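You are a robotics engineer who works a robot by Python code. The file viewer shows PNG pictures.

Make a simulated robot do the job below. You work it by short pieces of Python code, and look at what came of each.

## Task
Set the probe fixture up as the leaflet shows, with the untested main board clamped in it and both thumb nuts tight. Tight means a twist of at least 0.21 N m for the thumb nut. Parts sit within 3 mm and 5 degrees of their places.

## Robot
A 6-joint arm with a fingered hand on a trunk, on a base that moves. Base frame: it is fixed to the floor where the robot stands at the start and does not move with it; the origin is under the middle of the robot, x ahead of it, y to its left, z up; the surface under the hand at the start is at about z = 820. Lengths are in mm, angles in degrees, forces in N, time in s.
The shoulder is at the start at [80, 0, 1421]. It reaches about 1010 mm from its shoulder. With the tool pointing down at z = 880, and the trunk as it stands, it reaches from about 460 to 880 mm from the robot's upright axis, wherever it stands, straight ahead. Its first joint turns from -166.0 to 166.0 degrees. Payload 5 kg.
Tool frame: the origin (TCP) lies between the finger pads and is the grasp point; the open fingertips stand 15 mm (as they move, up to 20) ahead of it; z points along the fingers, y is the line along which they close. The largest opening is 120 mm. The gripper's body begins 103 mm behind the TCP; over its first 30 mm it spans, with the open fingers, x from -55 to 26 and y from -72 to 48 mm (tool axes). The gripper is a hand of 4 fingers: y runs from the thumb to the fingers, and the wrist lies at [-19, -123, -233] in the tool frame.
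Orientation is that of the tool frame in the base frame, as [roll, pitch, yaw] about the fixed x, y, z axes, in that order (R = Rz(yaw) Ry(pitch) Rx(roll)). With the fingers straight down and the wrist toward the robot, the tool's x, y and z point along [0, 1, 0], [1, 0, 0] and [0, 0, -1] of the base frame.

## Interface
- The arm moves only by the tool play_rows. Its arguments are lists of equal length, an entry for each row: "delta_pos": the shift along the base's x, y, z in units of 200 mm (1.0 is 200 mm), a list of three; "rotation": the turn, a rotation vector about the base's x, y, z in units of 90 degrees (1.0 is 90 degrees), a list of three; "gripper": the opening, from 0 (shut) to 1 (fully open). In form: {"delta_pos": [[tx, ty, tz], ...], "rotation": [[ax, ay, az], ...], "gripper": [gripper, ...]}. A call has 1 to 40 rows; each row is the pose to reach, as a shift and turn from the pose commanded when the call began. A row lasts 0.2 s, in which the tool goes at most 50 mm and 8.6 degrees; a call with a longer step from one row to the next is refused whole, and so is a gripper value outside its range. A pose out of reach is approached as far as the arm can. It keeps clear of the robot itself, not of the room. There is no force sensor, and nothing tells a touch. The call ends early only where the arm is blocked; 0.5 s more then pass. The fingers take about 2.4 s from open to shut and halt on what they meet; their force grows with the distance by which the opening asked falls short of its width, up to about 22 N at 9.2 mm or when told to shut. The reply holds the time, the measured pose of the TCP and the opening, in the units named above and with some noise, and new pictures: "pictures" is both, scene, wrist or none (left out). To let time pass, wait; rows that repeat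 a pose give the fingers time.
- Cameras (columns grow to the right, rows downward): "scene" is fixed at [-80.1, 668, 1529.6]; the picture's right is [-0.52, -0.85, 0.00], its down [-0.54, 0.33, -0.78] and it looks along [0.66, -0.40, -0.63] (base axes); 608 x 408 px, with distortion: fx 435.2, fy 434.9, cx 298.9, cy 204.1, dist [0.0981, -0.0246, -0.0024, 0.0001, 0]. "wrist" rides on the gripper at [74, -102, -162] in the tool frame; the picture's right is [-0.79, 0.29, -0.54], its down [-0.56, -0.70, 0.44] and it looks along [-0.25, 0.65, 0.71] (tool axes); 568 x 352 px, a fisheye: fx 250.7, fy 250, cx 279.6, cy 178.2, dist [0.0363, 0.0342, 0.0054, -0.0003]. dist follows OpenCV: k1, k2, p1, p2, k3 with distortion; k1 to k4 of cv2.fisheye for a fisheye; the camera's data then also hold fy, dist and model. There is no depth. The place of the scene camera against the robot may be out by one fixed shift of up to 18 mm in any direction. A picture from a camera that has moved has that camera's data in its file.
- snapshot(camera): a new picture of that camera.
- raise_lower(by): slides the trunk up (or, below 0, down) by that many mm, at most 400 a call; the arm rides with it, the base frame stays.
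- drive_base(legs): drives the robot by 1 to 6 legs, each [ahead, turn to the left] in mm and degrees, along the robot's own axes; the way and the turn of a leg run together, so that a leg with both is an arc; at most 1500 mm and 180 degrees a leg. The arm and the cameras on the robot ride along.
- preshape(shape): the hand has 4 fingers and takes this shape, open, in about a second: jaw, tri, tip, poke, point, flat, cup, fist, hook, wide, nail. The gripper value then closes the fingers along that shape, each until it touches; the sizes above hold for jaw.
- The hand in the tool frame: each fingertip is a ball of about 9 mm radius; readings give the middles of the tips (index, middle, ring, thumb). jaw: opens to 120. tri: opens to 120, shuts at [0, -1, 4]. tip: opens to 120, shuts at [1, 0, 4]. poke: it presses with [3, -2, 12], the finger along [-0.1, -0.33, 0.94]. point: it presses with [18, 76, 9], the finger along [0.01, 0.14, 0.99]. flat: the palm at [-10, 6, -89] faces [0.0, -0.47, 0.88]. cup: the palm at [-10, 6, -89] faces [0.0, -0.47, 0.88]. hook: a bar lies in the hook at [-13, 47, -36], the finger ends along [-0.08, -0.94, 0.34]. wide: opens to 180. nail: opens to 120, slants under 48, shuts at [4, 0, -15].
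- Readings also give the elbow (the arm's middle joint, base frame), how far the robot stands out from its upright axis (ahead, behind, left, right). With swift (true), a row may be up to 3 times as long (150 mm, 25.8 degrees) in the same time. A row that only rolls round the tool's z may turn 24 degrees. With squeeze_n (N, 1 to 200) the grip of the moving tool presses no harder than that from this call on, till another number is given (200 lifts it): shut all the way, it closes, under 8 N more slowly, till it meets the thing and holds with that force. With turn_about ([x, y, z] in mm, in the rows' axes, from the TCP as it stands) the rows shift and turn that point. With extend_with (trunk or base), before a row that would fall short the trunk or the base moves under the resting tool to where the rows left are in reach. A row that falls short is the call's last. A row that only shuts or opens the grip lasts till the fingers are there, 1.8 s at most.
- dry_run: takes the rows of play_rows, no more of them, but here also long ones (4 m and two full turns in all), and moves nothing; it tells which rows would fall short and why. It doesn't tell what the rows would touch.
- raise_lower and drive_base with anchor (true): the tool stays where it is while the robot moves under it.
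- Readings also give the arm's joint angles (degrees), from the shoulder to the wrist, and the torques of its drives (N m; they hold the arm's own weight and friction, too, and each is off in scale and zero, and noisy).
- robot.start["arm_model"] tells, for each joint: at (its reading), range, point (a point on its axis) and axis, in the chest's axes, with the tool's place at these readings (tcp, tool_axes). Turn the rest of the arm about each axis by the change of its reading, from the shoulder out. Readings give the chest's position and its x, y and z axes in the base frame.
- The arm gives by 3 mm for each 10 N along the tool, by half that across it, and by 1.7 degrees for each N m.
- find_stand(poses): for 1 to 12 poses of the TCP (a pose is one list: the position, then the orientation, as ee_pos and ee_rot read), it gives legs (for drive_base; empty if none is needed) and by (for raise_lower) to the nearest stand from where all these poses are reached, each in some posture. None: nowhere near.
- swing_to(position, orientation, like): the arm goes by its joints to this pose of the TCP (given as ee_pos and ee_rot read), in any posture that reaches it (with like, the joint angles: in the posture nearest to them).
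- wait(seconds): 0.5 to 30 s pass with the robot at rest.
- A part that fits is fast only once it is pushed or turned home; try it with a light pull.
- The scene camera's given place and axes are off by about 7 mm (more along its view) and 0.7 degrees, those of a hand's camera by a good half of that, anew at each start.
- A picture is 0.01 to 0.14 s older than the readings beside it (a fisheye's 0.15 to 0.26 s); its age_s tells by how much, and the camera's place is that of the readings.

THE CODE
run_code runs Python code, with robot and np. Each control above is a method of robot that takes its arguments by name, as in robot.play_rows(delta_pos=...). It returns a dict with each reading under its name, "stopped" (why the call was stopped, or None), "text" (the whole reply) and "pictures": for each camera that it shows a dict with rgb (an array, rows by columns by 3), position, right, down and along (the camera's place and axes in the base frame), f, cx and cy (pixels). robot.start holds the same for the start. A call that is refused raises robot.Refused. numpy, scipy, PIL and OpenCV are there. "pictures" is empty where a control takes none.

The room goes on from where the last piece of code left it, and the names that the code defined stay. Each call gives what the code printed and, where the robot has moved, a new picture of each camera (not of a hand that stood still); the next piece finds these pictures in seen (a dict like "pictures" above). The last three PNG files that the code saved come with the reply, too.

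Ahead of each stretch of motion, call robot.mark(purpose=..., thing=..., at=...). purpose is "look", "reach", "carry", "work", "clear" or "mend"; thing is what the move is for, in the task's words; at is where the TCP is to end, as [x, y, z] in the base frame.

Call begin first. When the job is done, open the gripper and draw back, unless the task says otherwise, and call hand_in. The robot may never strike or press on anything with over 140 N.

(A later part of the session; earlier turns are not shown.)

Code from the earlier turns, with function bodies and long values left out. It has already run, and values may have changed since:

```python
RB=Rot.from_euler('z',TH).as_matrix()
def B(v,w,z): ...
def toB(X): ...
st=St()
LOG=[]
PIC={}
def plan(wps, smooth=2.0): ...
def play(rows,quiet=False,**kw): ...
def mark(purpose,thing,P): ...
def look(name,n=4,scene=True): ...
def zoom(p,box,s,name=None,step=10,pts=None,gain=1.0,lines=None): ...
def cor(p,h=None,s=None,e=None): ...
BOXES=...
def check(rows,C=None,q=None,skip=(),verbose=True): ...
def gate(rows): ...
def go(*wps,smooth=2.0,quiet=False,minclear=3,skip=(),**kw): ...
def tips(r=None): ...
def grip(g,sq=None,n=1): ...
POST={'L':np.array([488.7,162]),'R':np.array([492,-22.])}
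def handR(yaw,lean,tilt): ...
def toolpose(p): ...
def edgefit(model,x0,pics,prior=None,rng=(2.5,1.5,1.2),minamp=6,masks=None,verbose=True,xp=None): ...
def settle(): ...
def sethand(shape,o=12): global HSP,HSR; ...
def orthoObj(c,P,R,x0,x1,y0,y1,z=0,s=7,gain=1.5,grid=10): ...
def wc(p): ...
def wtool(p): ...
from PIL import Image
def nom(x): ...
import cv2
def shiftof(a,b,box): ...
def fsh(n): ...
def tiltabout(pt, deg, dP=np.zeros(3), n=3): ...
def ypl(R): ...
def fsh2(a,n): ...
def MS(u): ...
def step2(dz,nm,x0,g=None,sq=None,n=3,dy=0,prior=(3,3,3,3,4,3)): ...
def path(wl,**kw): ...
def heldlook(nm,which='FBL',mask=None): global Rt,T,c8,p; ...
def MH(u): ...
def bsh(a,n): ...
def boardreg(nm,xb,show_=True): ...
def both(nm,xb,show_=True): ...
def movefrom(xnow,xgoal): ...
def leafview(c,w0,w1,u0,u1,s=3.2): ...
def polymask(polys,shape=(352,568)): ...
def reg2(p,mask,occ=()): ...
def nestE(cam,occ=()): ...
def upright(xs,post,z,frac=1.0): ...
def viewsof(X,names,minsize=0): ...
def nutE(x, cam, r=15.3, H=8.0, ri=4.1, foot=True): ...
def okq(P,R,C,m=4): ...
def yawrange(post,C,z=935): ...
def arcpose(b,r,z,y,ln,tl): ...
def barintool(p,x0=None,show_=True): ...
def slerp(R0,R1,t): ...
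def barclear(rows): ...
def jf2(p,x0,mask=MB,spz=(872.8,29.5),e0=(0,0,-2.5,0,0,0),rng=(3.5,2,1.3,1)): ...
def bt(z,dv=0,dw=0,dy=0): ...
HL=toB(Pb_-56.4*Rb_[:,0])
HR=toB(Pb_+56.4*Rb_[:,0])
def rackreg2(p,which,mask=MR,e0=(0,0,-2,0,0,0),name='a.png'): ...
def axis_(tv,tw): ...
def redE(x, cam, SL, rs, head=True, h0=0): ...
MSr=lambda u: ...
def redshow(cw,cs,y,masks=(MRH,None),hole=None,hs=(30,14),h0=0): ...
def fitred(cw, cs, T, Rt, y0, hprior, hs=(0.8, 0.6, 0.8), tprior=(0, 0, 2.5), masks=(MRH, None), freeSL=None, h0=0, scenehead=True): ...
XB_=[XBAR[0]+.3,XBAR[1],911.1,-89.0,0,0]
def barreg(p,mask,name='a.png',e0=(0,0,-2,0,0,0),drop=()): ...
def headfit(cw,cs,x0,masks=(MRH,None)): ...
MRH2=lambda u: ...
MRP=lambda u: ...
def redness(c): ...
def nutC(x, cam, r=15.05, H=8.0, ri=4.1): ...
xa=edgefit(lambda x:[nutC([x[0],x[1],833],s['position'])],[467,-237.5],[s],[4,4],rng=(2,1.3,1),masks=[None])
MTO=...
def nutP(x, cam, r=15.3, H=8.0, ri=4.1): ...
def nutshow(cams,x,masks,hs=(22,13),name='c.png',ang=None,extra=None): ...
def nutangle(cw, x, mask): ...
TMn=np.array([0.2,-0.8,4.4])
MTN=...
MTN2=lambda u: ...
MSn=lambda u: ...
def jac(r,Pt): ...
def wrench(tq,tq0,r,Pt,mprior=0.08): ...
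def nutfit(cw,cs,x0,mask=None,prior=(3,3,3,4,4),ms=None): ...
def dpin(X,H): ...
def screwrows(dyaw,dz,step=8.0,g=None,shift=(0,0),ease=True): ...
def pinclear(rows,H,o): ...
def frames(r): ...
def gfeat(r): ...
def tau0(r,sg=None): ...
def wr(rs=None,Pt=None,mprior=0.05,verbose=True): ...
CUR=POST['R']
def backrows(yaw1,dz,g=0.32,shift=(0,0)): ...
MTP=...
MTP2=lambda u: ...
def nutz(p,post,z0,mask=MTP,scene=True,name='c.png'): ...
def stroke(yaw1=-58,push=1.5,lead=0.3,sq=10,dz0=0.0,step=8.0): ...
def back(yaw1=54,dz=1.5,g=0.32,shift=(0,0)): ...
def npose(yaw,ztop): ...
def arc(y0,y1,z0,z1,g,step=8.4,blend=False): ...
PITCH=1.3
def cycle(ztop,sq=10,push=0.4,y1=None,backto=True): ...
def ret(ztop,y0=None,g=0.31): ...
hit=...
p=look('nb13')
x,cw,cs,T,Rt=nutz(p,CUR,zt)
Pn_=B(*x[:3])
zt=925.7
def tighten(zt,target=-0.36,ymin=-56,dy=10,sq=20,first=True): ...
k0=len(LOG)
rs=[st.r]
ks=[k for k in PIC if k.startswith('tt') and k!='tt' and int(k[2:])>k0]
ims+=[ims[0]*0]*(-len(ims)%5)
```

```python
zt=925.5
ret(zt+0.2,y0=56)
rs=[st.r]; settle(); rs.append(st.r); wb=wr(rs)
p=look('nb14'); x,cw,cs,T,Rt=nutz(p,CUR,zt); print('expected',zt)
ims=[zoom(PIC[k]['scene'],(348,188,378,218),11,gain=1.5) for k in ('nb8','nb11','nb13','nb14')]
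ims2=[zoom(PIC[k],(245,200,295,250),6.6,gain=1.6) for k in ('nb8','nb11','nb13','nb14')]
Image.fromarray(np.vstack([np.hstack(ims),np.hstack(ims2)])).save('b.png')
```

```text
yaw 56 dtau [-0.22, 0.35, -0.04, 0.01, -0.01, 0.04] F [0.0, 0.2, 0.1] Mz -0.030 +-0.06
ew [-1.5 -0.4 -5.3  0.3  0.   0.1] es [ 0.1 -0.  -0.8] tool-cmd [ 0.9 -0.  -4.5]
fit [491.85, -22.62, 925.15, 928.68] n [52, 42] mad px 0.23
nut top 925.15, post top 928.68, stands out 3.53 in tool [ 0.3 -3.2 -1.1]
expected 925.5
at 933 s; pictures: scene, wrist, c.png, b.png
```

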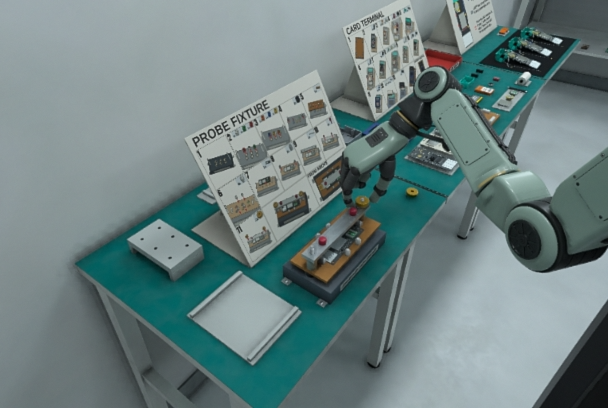

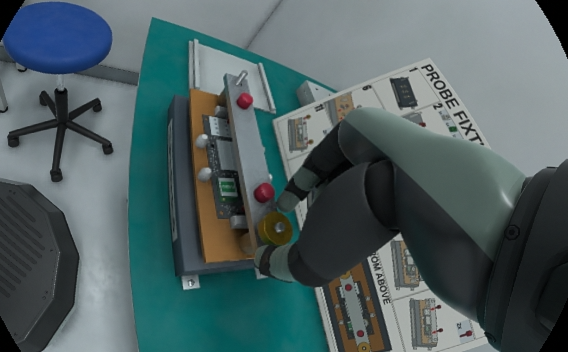

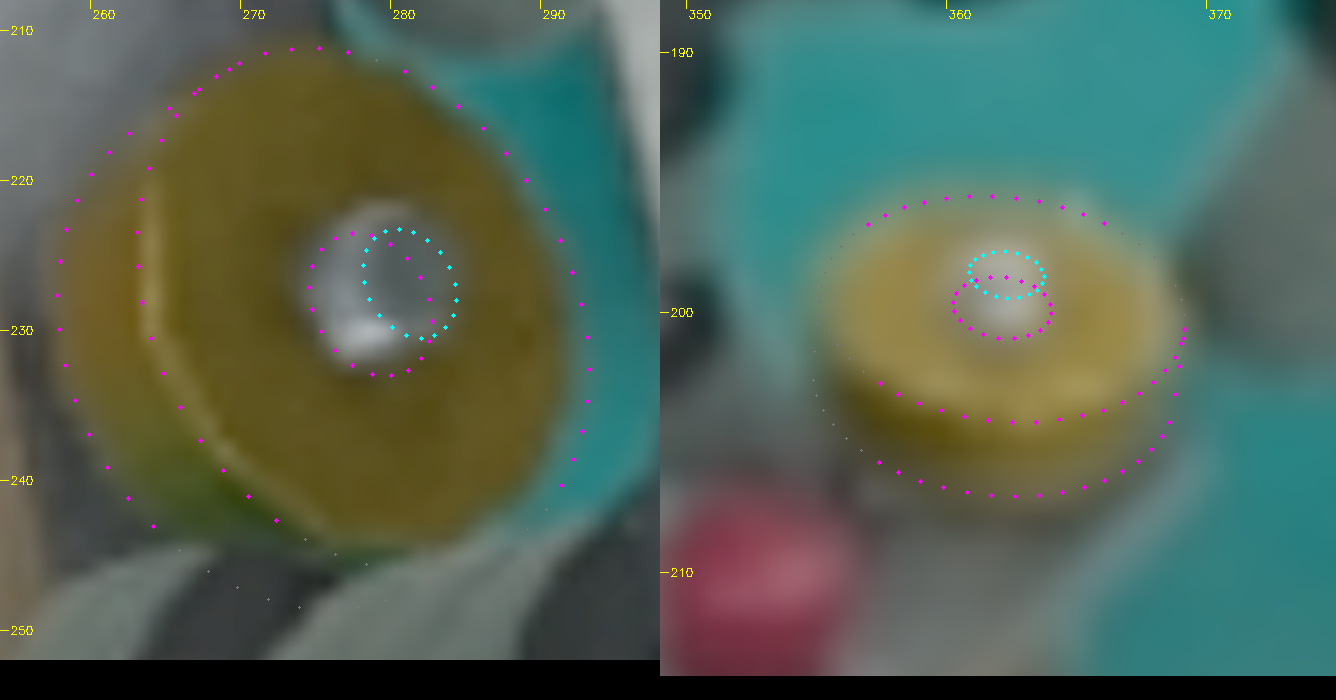

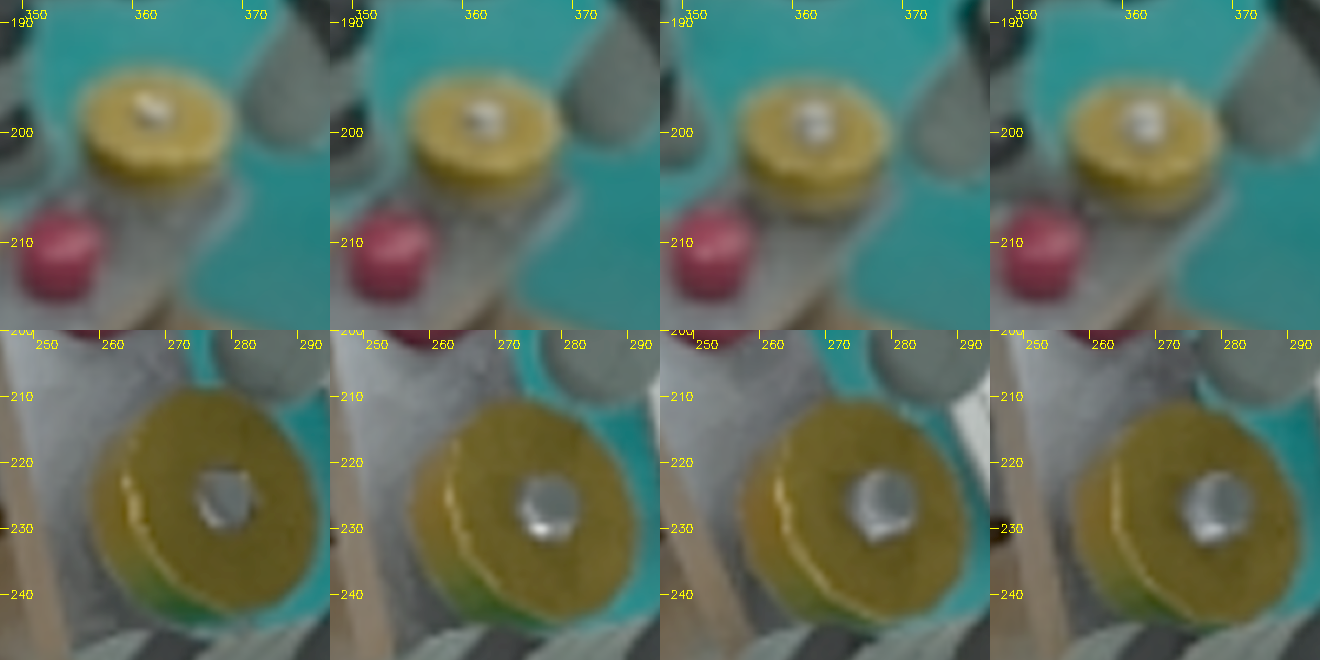

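```python
MTP3=lambda u:MTP(u)&(np.hypot(u[:,0]-274,u[:,1]-229)>21)
for k in ('nb8','nb10','nb11','nb13','nb14'):
    print(k); xj=jf2(PIC[k],np.array(XB_),mask=MTP3,e0=(0,0.5,-1.7,0,0,0))
ims=[zoom(PIC[k]['scene'],(295,190,385,275),7.5,gain=1.4) for k in ('nb11','nb14')]
Image.fromarray(np.hstack(ims)).save('b.png')
ims=[zoom(PIC[k],(185,60,300,290),5,gain=1.4) for k in ('nb11','nb14')]
Image.fromarray(np.hstack(ims)).save('c.png')
```

```text
nb8
obj [489.8, 69.51, 911.44, -89.09, -0.06, -0.3] ew [-0.26, 0.87, -2.41, -0.08, 0.08, -0.14] es [0.13, 0.33, -0.3, 0.02, 0.0, 0.0] [261, 330]
 hole-post (v,w,z): L [-0.54, -0.31, 910.95] R [-1.17, -0.28, 911.93]
nb10
obj [491.45, 69.64, 908.75, -88.23, 0.79, 1.16] ew [-0.67, 0.63, -3.79, 0.01, 0.11, -0.03] es [0.1, 0.38, -0.24, 0.02, 0.0, 0.0] [269, 331]
 hole-post (v,w,z): L [-0.31, -0.24, 910.62] R [1.89, -0.11, 906.87]
nb11
obj [489.88, 69.6, 911.27, -89.03, -0.07, -0.24] ew [-0.47, 0.99, -2.37, -0.12, 0.06, -0.07] es [0.12, 0.33, -0.34, 0.02, 0.0, 0.0] [265, 335]
 hole-post (v,w,z): L [-0.56, -0.22, 910.88] R [-1.0, -0.19, 911.66]
nb13
obj [492.7, 69.09, 908.18, -88.36, 0.63, 0.7] ew [-0.68, -0.23, -4.85, -0.18, -0.09, 0.01] es [0.04, 0.28, -0.41, 0.02, 0.01, 0.0] [263, 344]
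 hole-post (v,w,z): L [1.18, -0.77, 909.31] R [2.92, -0.67, 907.06]
nb14
obj [492.11, 69.98, 909.72, -88.54, 0.67, 0.62] ew [-1.62, -0.08, -3.01, -0.05, 0.11, -0.0] es [0.11, 0.3, -0.22, 0.02, 0.0, -0.0] [258, 327]
 hole-post (v,w,z): L [0.88, 0.13, 910.72] R [2.03, 0.21, 908.71]
at 933 s; pictures: a.png, b.png, c.png
```

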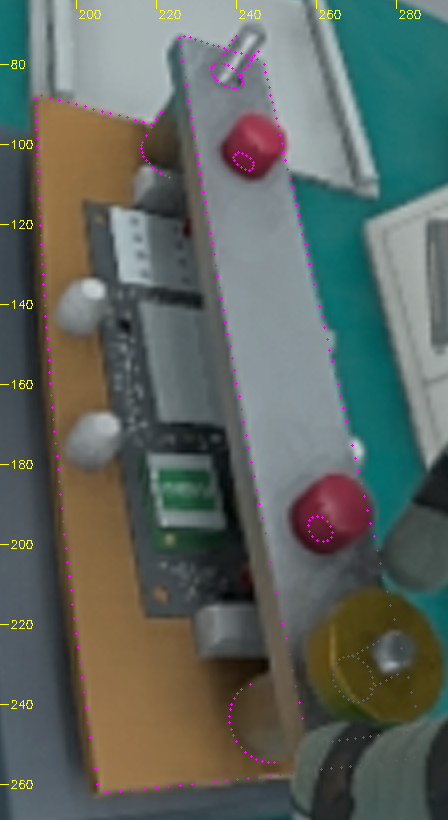

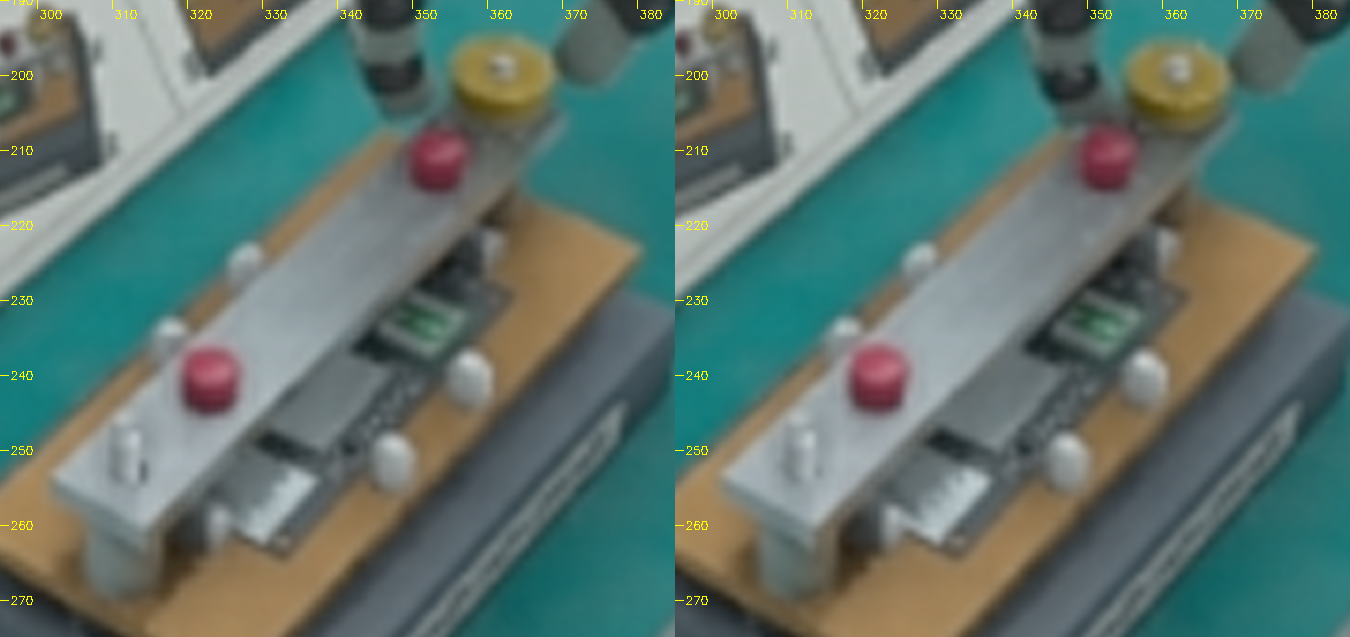

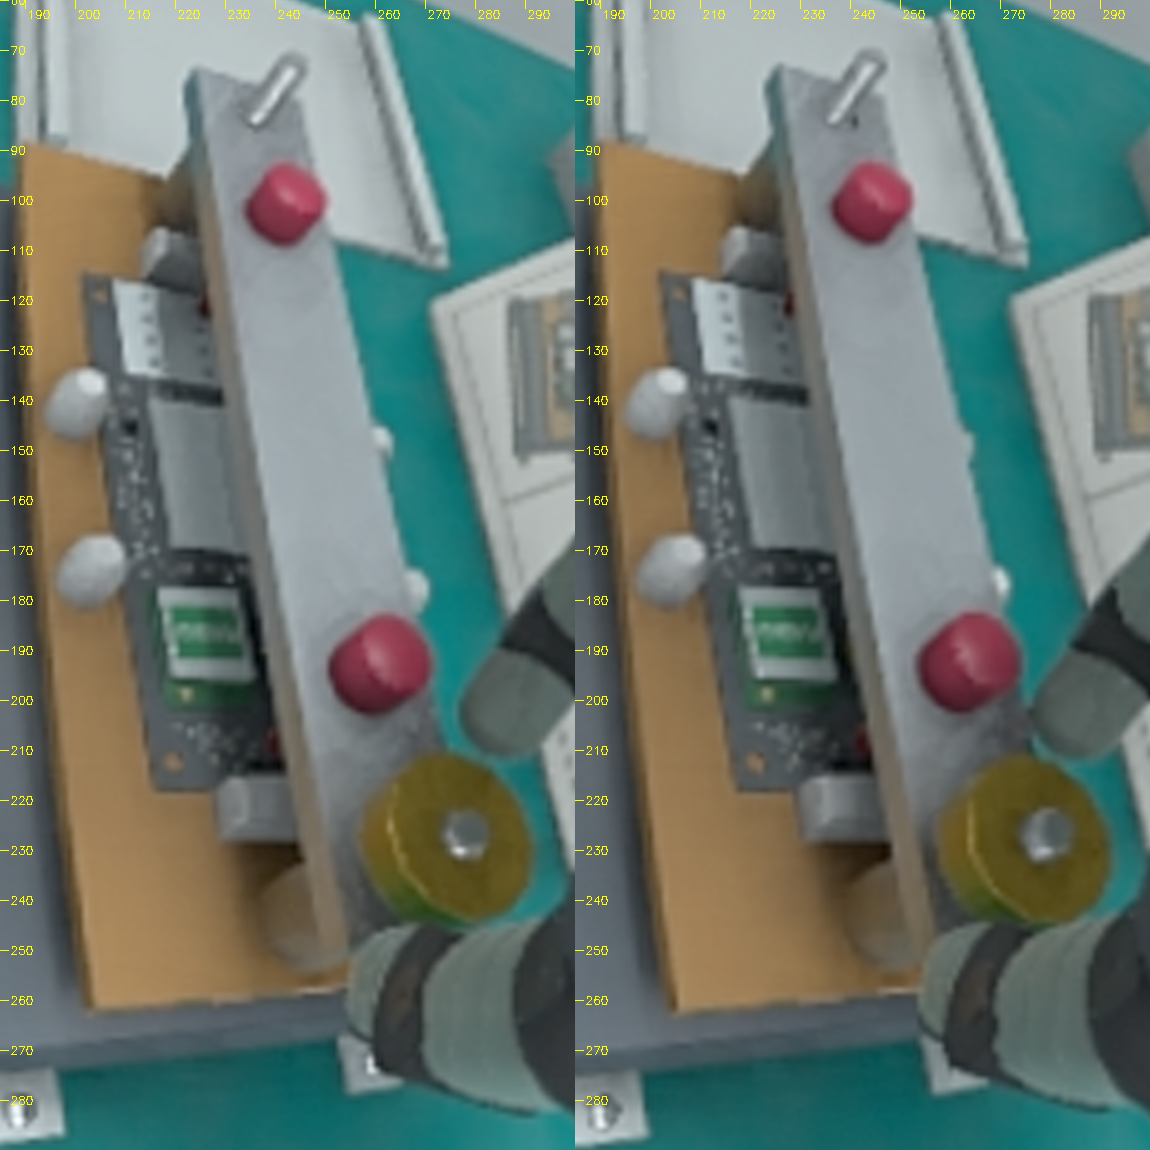

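```python
XB_=[490.9,69.8,911.1,-88.9,0,0]
Y1=-49
def cycle2(ztop,sq=14,nseg=3,lim=-0.16):
    y0=ypl(st.R)[0]; ys=np.linspace(y0,Y1,nseg+1); mark('work','thumb nut',npose(Y1,ztop)[0])
    for i in range(nseg):
        z1=ztop-PITCH*(ys[i]-ys[i+1])/360
        rows=([(st.P.copy(),st.R.copy(),0.0)] if i==0 else [])+arc(ys[i],ys[i+1],ztop,z1,0.0,blend=(i==0))
        play(rows,squeeze_n=sq,quiet=True); f=np.array(st.r['fingertips']); w=wr(); print('     t',st.r['time_s'],'tips',f[0],f[3],'w',st.r['gripper_width']); ztop=z1
        if w[5]<lim: return ztop,True
    return ztop,False
zt=925.7
for i in range(2):
    zt,hit=cycle2(zt)
    if hit: break
    ret(zt)
settle(); wr()
p=look('nb15'); Image.fromarray(zoom(p,(225,175,315,265),9,gain=1.5)).save('b.png')
if not hit: x,cw,cs,T,Rt=nutz(p,CUR,zt); print('expected',zt)
```

```text
yaw 21 dtau [0.88, 0.8, 1.12, -0.19, 0.3, -0.05] F [-0.6, -1.6, 2.3] Mz -0.014 +-0.06
     t 935.2 tips [ 0.8 19.   4.4] [  0.1 -22.9   3. ] w 24.6
  yaw -14 dtau [0.69, 1.91, 1.15, -0.22, 0.95, 0.0] F [2.6, -2.0, 1.4] Mz 0.002 +-0.06
     t 936.7 tips [ 2.9 17.9  4.2] [  0.1 -22.9   3. ] w 23.5
  yaw -49 dtau [0.77, 1.97, 0.26, -0.75, 0.56, 0.11] F [2.0, -2.9, 0.5] Mz -0.103 +-0.06
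     t 938.3 tips [ 2.9 17.9  4.2] [  0.  -23.4   3.3] w 25.7
  yaw 21 dtau [0.07, 0.73, 0.52, 0.34, 0.18, 0.06] F [0.3, 0.4, 1.7] Mz -0.030 +-0.06
     t 945.6 tips [ 1.7 18.4  3.5] [ -1.3 -22.8   2.9] w 25.7
  yaw -14 dtau [-0.3, 1.53, 0.78, -0.18, 0.61, 0.06] F [1.9, -1.0, 0.9] Mz -0.069 +-0.06
     t 947.1 tips [ 1.5 18.1  3.7] [  0.7 -23.1   3.2] w 25.7
  yaw -49 dtau [0.49, 2.65, 0.76, -0.39, 0.83, 0.1] F [2.9, -2.1, 1.0] Mz -0.004 +-0.06
     t 948.6 tips [ 1.5 18.1  3.7] [  1.1 -24.7   3.2] w 25.6
  yaw 56 dtau [-0.17, 0.07, 0.3, 0.01, 0.01, 0.03] F [0.0, 0.1, 0.3] Mz -0.032 +-0.06
ew [ 0.3  0.7 -3.   0.   0.   0. ] es [ 0.2  0.1 -0.6] tool-cmd [ 1.1 -0.4 -3.4]
fit [492.25, -22.59, 924.52, 929.63] n [61, 37] mad px 0.17
nut top 924.52, post top 929.63, stands out 5.11 in tool [ 0.4 -2.8 -0.1]
expected 924.9416666666668
at 953 s; pictures: scene, wrist, b.png, c.png
```

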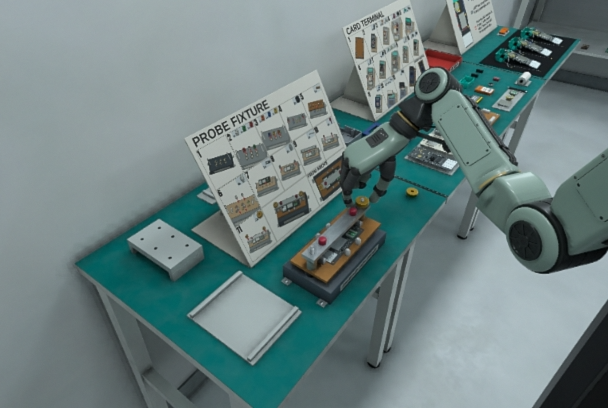

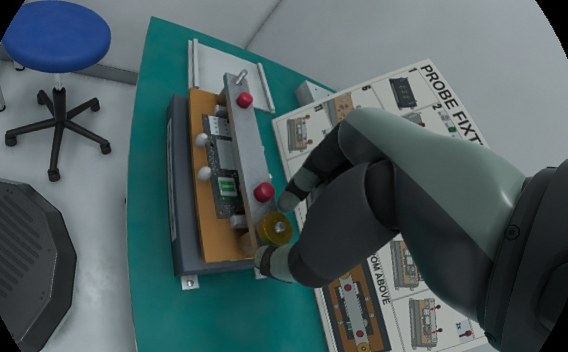

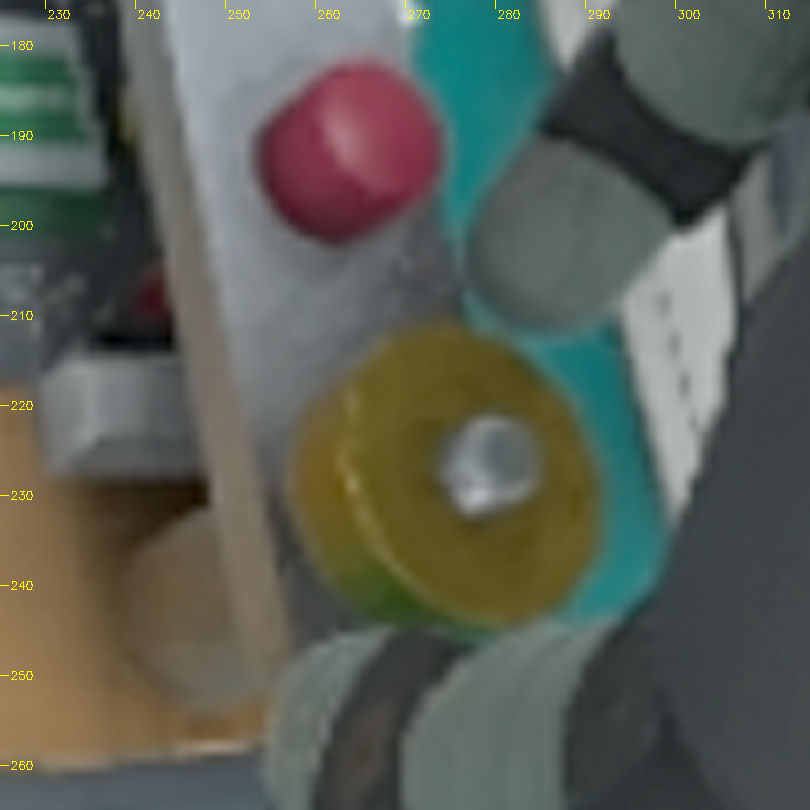

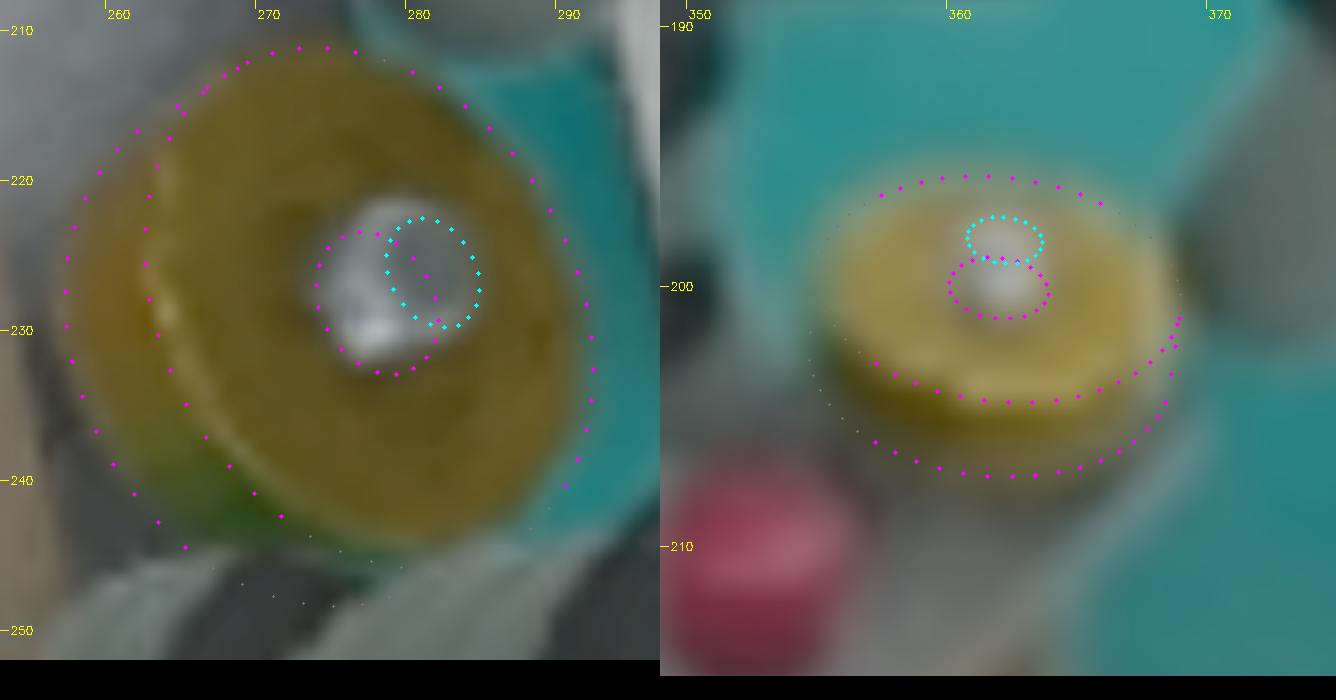

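```python
zt=924.9
for i in range(3):
    zt,hit=cycle2(zt,nseg=2); zt=max(zt,924.1)
    if hit: break
    ret(zt)
settle(); wr()
p=look('nb16'); Image.fromarray(zoom(p,(225,175,315,265),9,gain=1.5)).save('b.png')
if not hit: x,cw,cs,T,Rt=nutz(p,CUR,zt-0.5); print('expected',zt)
```

```text
yaw 4 dtau [-0.04, 0.36, 0.81, 0.42, -0.1, 0.06] F [-1.3, 1.1, 2.7] Mz 0.018 +-0.06
     t 956.4 tips [ 1.2 19.2  4.9] [ -0.4 -23.9   3.6] w 22.8
  yaw -49 dtau [0.3, 1.9, 0.98, -0.34, 0.82, 0.05] F [2.4, -1.7, 1.3] Mz 0.061 +-0.06
     t 958.3 tips [ 0.8 16.8  4.8] [ -0.7 -24.2   3.1] w 23.7
  yaw 4 dtau [-0.63, 1.54, 0.45, 0.45, 0.33, 0.12] F [1.6, 1.0, 1.1] Mz -0.048 +-0.06
     t 965.6 tips [ 2.2 18.2  4.5] [  0.5 -22.7   3.6] w 24.1
  yaw -49 dtau [0.54, 2.02, 0.02, -0.52, 0.7, 0.18] F [3.2, -2.6, -0.5] Mz -0.131 +-0.06
     t 967.6 tips [ 2.2 18.2  4.5] [  0.5 -22.7   3.6] w 23.6
  yaw 4 dtau [-0.14, 0.34, 0.29, 0.09, 0.29, 0.06] F [1.1, 0.0, 0.2] Mz -0.063 +-0.06
     t 975.0 tips [ 2.5 18.7  5.6] [ -2.9 -21.2   3.3] w 22.0
  yaw -49 dtau [0.39, 1.81, -0.12, -0.37, 0.39, 0.21] F [2.2, -1.7, -0.3] Mz -0.208 +-0.06
     t 977.1 tips [ 2.3 18.4  4.9] [ -0.9 -22.5   3.6] w 22.9
  yaw -49 dtau [0.51, 1.7, 0.2, -0.17, 0.49, 0.19] F [2.4, -1.3, -0.2] Mz -0.147 +-0.06
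at 978 s; pictures: scene, wrist, b.png
```

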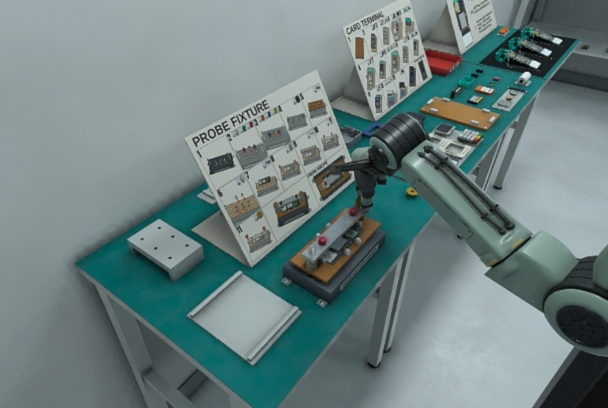

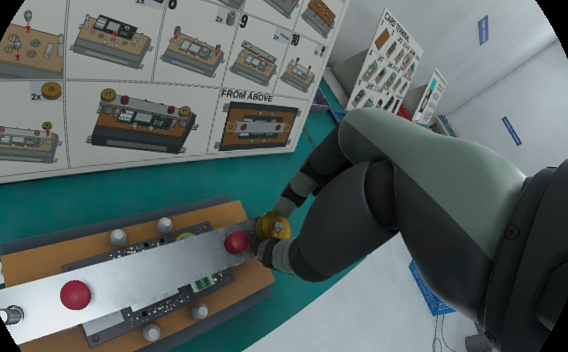

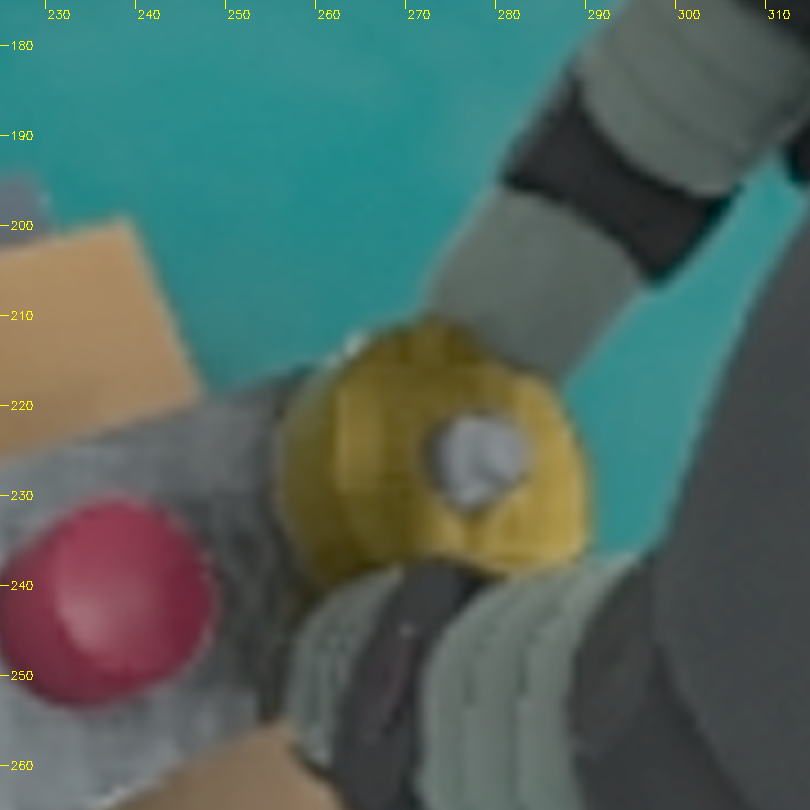

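```python
zt=924.1
ret(zt,y0=38)
rs=[st.r]; settle(); rs.append(st.r); wb=wr(rs)
p=look('nb17'); x,cw,cs,T,Rt=nutz(p,CUR,923.7)
k0=len(LOG)
out=tighten(zt,ymin=-43,dy=13.3)
rs=[st.r]; settle(); rs.append(st.r); wr(); wr(rs)
def strip(k0):
    ks=[k for k in PIC if k.startswith('tt') and k!='tt' and int(k[2:])>k0]
    ims=[zoom(PIC[k],(250,200,300,255),6.5,gain=1.6) for k in ks]; ims+=[ims[0]*0]*(-len(ims)%4)
    Image.fromarray(np.vstack([np.hstack(ims[i:i+4]) for i in range(0,len(ims),4)])).save('b.png')
strip(k0)
```

```text
yaw 38 dtau [0.06, -0.36, 0.01, 0.05, 0.05, -0.02] F [0.2, 0.1, -0.2] Mz 0.016 +-0.06
ew [ 0.4  0.7 -2.7 -0.   0.   0.1] es [ 0.1  0.1 -0.3] tool-cmd [ 0.7 -0.8 -2.5]
fit [492.35, -22.51, 924.03, 930.45] n [63, 38] mad px 0.21
nut top 924.03, post top 930.45, stands out 6.42 in tool [ 0.4 -2.1  0.5]
closed 22.8
  yaw 38 dtau [-0.13, 1.27, 0.02, 0.57, 0.34, 0.06] F [1.5, 0.9, 1.3] Mz -0.034 +-0.06
tips [ 2.5 18.7  4.6] [ -1.2 -21.9   4.4] mid [ 0.7 -1.6  4.5] gap 22.8 width 22.8
  yaw 25 dtau [0.88, 2.93, 1.71, 0.03, 1.2, 0.06] F [2.6, -2.1, 3.0] Mz -0.195 +-0.06
     tips [ 2.9 18.9  5.2] [ -4.3 -23.3   3.3] w 22.0
  yaw 12 dtau [-2.94, 0.03, 1.39, 1.66, -0.16, 0.44] F [0.7, 6.0, 3.5] Mz -0.157 +-0.06
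     tips [ 3.  17.9  5.3] [ -2.7 -22.2   2.6] w 21.1
  yaw -1 dtau [-1.45, 0.76, 1.34, 0.69, 0.4, 0.3] F [1.4, 2.4, 2.4] Mz -0.203 +-0.06
     tips [ 1.3 17.7  3.9] [  0.1 -21.2   3.5] w 21.2
  yaw -15 dtau [-1.25, 2.35, 0.98, 0.36, 1.18, 0.31] F [5.2, 0.3, 0.4] Mz -0.217 +-0.06
     tips [ 1.3 17.7  3.9] [  0.1 -23.3   3.9] w 21.3
  yaw -28 dtau [-0.84, 3.11, 0.77, 0.24, 0.89, 0.39] F [4.0, 0.4, 0.9] Mz -0.309 +-0.06
     tips [ 1.3 17.7  3.9] [ -2.  -22.9   3.9] w 21.3
  yaw -41 dtau [1.3, 1.96, 0.33, -0.34, 0.62, 0.29] F [3.1, -2.3, -0.5] Mz -0.287 +-0.06
     tips [ 1.3 17.7  3.9] [ -2.  -22.9   3.9] w 21.6
  yaw -41 dtau [0.54, 1.69, 0.47, -0.43, 0.55, 0.33] F [2.4, -1.6, 0.4] Mz -0.355 +-0.06
  yaw -41 dtau [0.92, 1.82, 0.4, -0.39, 0.58, 0.31] F [2.7, -2.0, -0.1] Mz -0.321 +-0.06
at 989 s; pictures: scene, wrist, c.png, b.png
```

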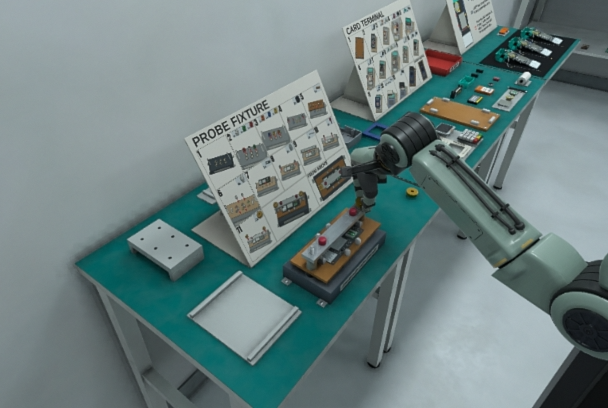

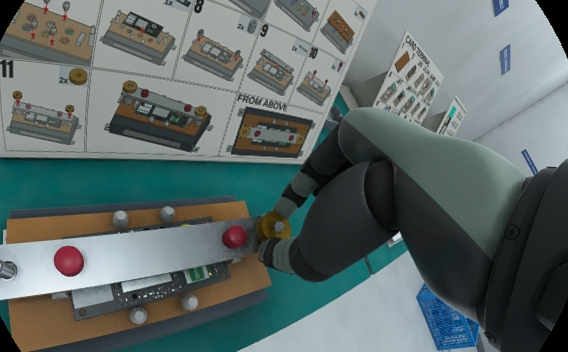

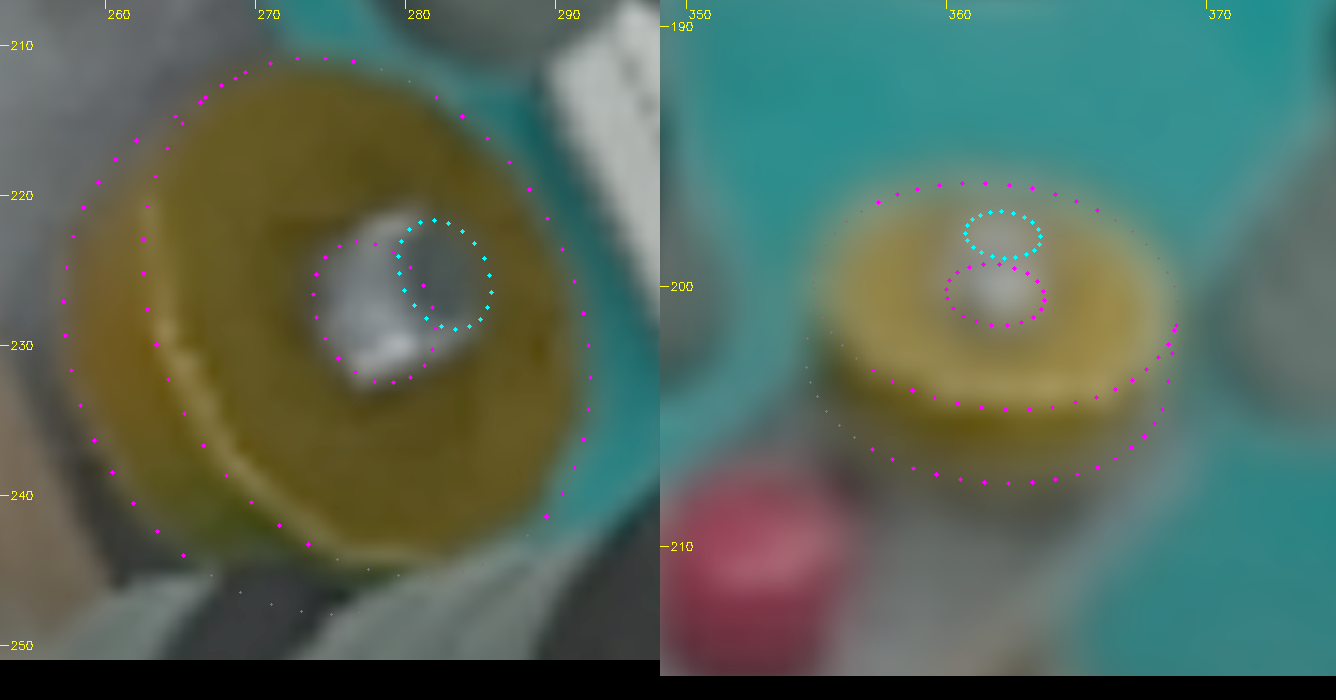

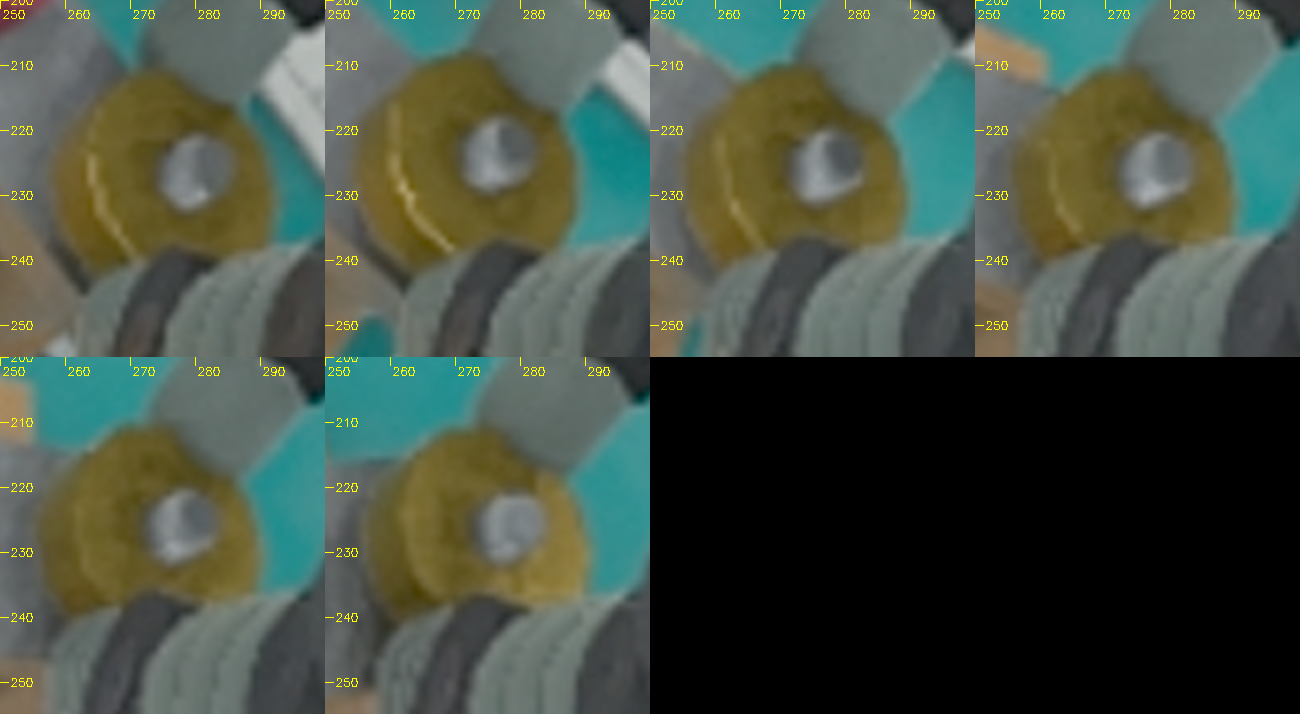

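```python
rsL=rs
grip(0.31); rs=[st.r]
for i in range(2): settle(); rs.append(st.r)
for r_ in rs: wr([r_])
wb=wr(rs); wl=wr(rsL); print('net twist %.3f'%(wl[5]-wb[5]))
ks=[k for k in PIC if k.startswith('tt') and k!='tt' and int(k[2:])>k0]
ims=[]
for k in ks:
    c=cor(PIC[k]); T,Rt=toolpose(PIC[k]); 
    x_=edgefit(lambda x:[nutC([x[0],x[1],x[2]],c['position'])],toB(T+Rt@[0.5,-2,0.7]),[c],[3,3,.3],rng=(2.5,1.5,1),masks=[lambda u:MTN(u)&(np.hypot(u[:,0]-278,u[:,1]-226)>8)],minamp=3,verbose=False)
    a=nutangle(c,[*x_,0,0],MTN); print(ypl(Rt)[0],a)
    im=orthoObj(c,B(*x_),RB,-17,17,-17,17,s=10,gain=1,grid=0).astype(float)[...,0]; im=im/cv2.GaussianBlur(im,(0,0),30); ims.append(np.clip((im-1)*900+128,0,255).astype(np.uint8))
Image.fromarray(np.vstack([np.hstack(ims[:3]),np.hstack(ims[3:6])])).save('b.png')
```

```text
t 991.1 bench [491.8 -25.1 927.7] err [-0.9 -1.1  0.5] [ 0.2 -0.1  0.3] w 37.9 q [65.4, -0.8, 0.0, 113.0, -20.8, -77.8, 27.4] stopped None
  yaw -42 dtau [0.31, -0.38, 0.22, -0.01, 0.0, -0.05] F [-0.3, -0.2, 0.2] Mz 0.053 +-0.06
  yaw -42 dtau [-0.07, -0.34, -0.02, -0.0, -0.01, 0.0] F [-0.1, 0.0, -0.1] Mz -0.004 +-0.06
  yaw -42 dtau [0.13, 0.03, 0.02, -0.0, 0.0, 0.01] F [0.0, -0.1, -0.0] Mz -0.014 +-0.06
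  yaw -42 dtau [0.12, -0.23, 0.07, -0.0, -0.0, -0.01] F [-0.1, -0.1, 0.0] Mz 0.012 +-0.06
  yaw -41 dtau [0.92, 1.82, 0.4, -0.39, 0.58, 0.31] F [2.7, -2.0, -0.1] Mz -0.321 +-0.06
net twist -0.333
corner at 17.1 amp 0.12 r 15.26 n 55
25.1 17.136563277333963
corner at 8.6 amp 0.08 r 15.63 n 44
11.4 8.626303910677702
corner at 17.7 amp 0.18 r 15.61 n 50
-1.5 17.712850232011014
corner at 27.5 amp 0.09 r 15.55 n 59
-14.8 27.548053662368584
corner at 19.9 amp 0.06 r 15.65 n 64
-28.1 19.93803481745227
corner at 6.3 amp 0.16 r 13.37 n 77
-41.1 6.267136276247647
at 992 s; pictures: scene, wrist, b.png
```

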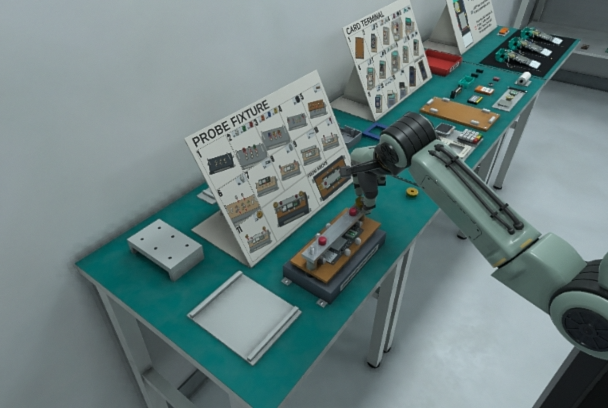

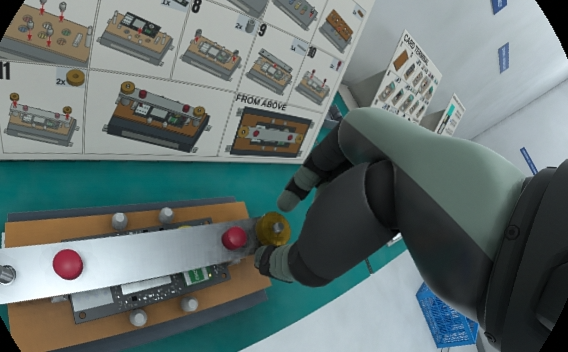

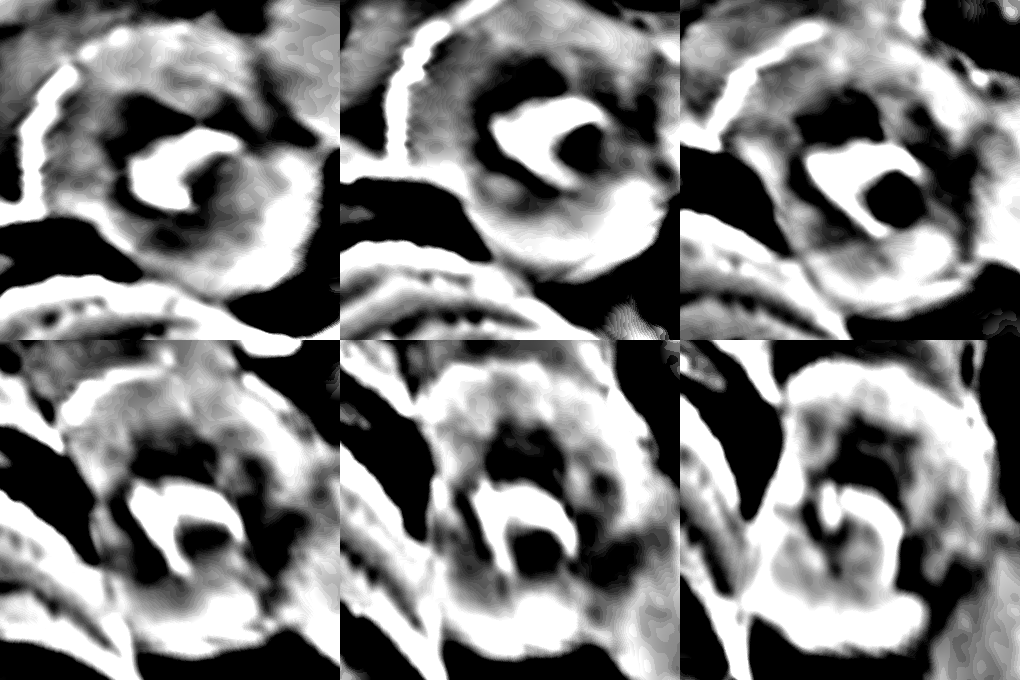

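```python
mark('clear','thumb nut',st.P+B(0,0,30))
BOXES['nutR']=([477,-38,911],[508,-7,925]); BOXES['rpR']=([483,5,911],[500,22,922]); BOXES['rpL']=([481,118,911],[498,135,922])
RN=handR(45,2.5,-2.5); offn=B(-0.3,-2.4,-2.0)
Pg=B(xa[0],xa[1],829.5)-RN@TMn-offn; sethand('tip',42)
P0=st.P.copy(); R0=st.R.copy()
wps=[dict(P=P0+B(0,0,28),v=14),dict(P=P0+B(-5,-60,38),R=slerp(R0,RN,0.3),g=0.37),dict(P=Pg+B(2,12,70),R=slerp(R0,RN,0.92)),dict(P=Pg+B(0,0,24),R=RN,v=25)]
rows=plan(wps); check(rows,skip=('nutR','postR','barF')); gate(rows)
play(rows[:3],quiet=True) if False else None
mark('reach','thumb nut',Pg)
go(*wps,skip=('nutR','postR','barF'))
settle(); tips()
p=look('na1')
cw,cs,T,Rt=barreg(p,MTO,drop=[HR,HL,[*POST['R'],911]])
x=edgefit(lambda x:[nutC(x,c['position']) for c in (cw,cs)],[*xa,832,0,0],[cw,cs],[3,3,1,.5,.5],rng=(2,1.3,1),masks=[MTO,None],minamp=4)
ang=nutangle(cw,x,MTO)
nutshow((cw,cs),x,(MTO,None),ang=ang)
print('pinch over nut top',toB(T+Rt@TMn)-x[:3],ypl(Rt))
```

```text
rows 17 ik err 0 joint margin 21.2 max dq 11.5 q end [106.8  31.6   0.   55.7  39.4 -91.  -99.4] 
  near: {'nutA': (10.4, 19, 16), 'stopR': (30.9, 19, 0), 'board': (33.7, 19, 0), 'spR': (15.9, 19, 0), 'rpR': (6.1, 19, 0)}
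rows 17 ik err 0 joint margin 21.2 max dq 11.5 q end [106.8  31.6   0.   55.7  39.4 -91.  -99.4] 
  near: {'nutA': (10.4, 19, 16), 'stopR': (30.9, 19, 0), 'board': (33.7, 19, 0), 'spR': (15.9, 19, 0), 'rpR': (6.1, 19, 0)}
t 995.9 bench [ 467.8 -236.8  860.5] err [-0.6 -1.8  0.6] [ 0.1  0.1 -0.1] w 42.4 q [106.9, 31.5, 0.0, 55.9, 39.4, -91.2, -99.2] stopped None
tips [-0.1 31.2  5.4] [ -0.4 -32.2   4. ] mid [-0.2 -0.5  4.7] gap 45.4 width 42.4
ew [ 0.3 -2.4 -1.6 -0.  -0.1 -0. ] es [ 0.   0.2 -0.3] tool-cmd [-0.2 -3.4 -1.9]
fit [467.68, -238.19, 831.94, -0.45, 0.2] n [77, 90] mad px 0.13
corner at 17.8 amp 0.18 r 15.19 n 140
pinch over nut top [ 0.2 -0.7 21.7] [44.8  2.4 -2.5]
at 996 s; pictures: scene, wrist, a.png, c.png
```

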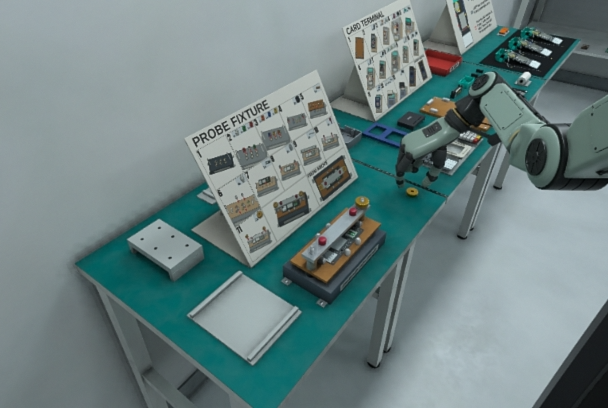

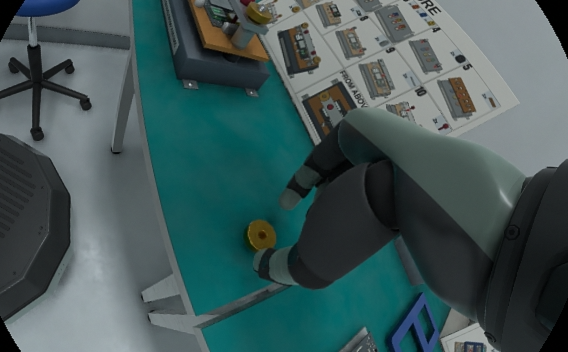

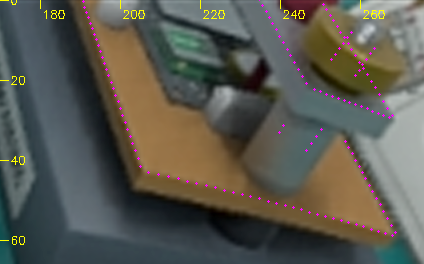

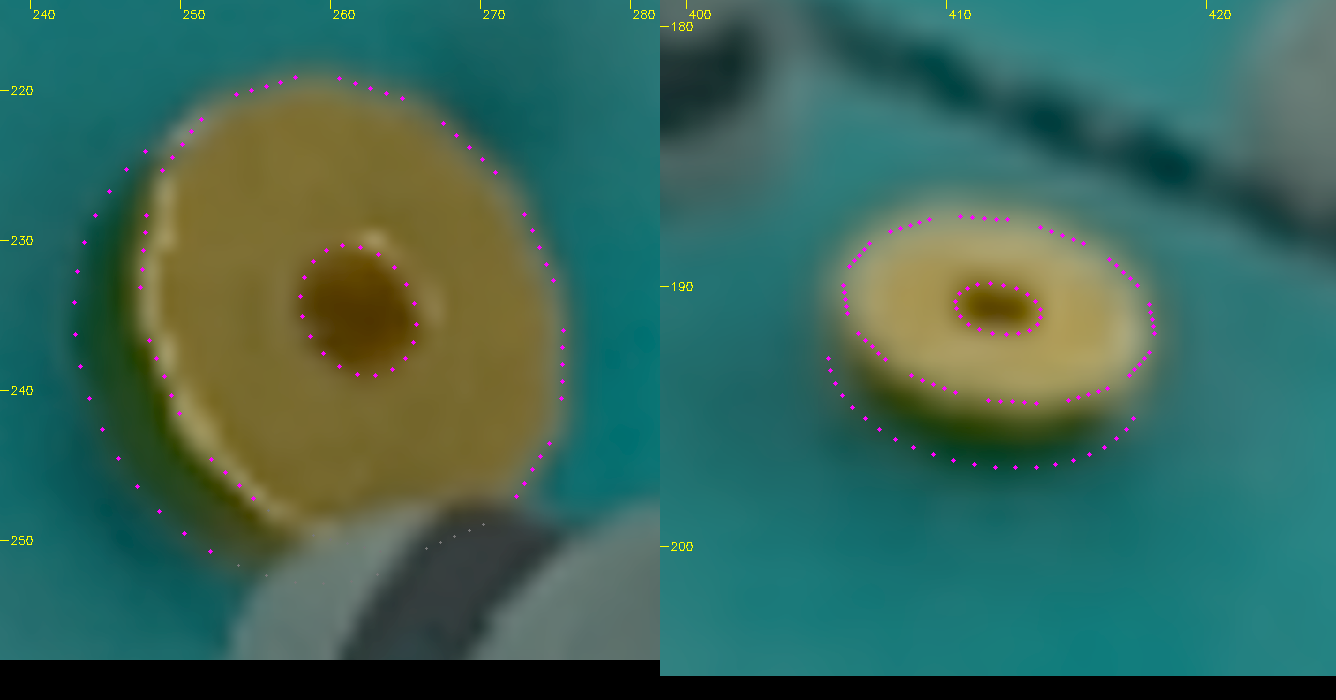

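```python
RN=handR(33,2.5,-2.5); TMn=np.array([0.3,-1.5,4.2])
D=RN@Rt.T; Pn=B(x[0],x[1],829.3)
P1=Pn+D@(st.P-(T+Rt@TMn)); R1=D@st.R
go(dict(P=P1+B(0,0,9),R=R1,g=0.35,v=10,n=2),dict(P=P1,v=6),skip=('nutA',),smooth=1.5)
grip(0,sq=10); tips()
p=look('na2'); Image.fromarray(zoom(p,(240,185,320,265),9,gain=1.5)).save('b.png')
cw=wc(p); T,Rt=wtool(p)
x=edgefit(lambda x:[nutC(x,cw['position'])],[*toB(T+Rt@[0.5,-3,1.2]),0,0],[cw],[3,3,.3,2,2],rng=(2,1.3,1),masks=[MTN],minamp=4)
print('nut top in tool',Rt.T@(B(*x[:3])-T))
```

```text
rows 5 ik err 0 joint margin 24.9 max dq 4.3 q end [107.   26.7   0.   59.9  39.6 -83.  -90.9] 
  near: {'table': (18.7, 21, 4)}
t 997.6 bench [ 470.7 -235.5  837.6] err [ 1.  -1.3  2.2] [0.1 0.1 0.1] w 42.0 q [107.0, 27.1, 0.0, 59.4, 39.5, -83.1, -90.9] stopped None
t 999.3 bench [ 470.9 -235.4  837.2] err [ 1.2 -1.2  1.8] [-0.1  0.3  0.1] w 22.9 q [106.9, 27.1, 0.0, 59.4, 39.3, -83.1, -90.9] stopped None
tips [ 1.6 17.4  5.3] [  0.3 -23.    3. ] mid [ 1.  -2.8  4.2] gap 22.5 width 22.9
fit [467.41, -235.7, 833.54, 0.04, 0.19] n [49] mad px 0.14
nut top in tool [ 2.3 -3.   1.2]
at 999 s; pictures: scene, wrist, b.png
```

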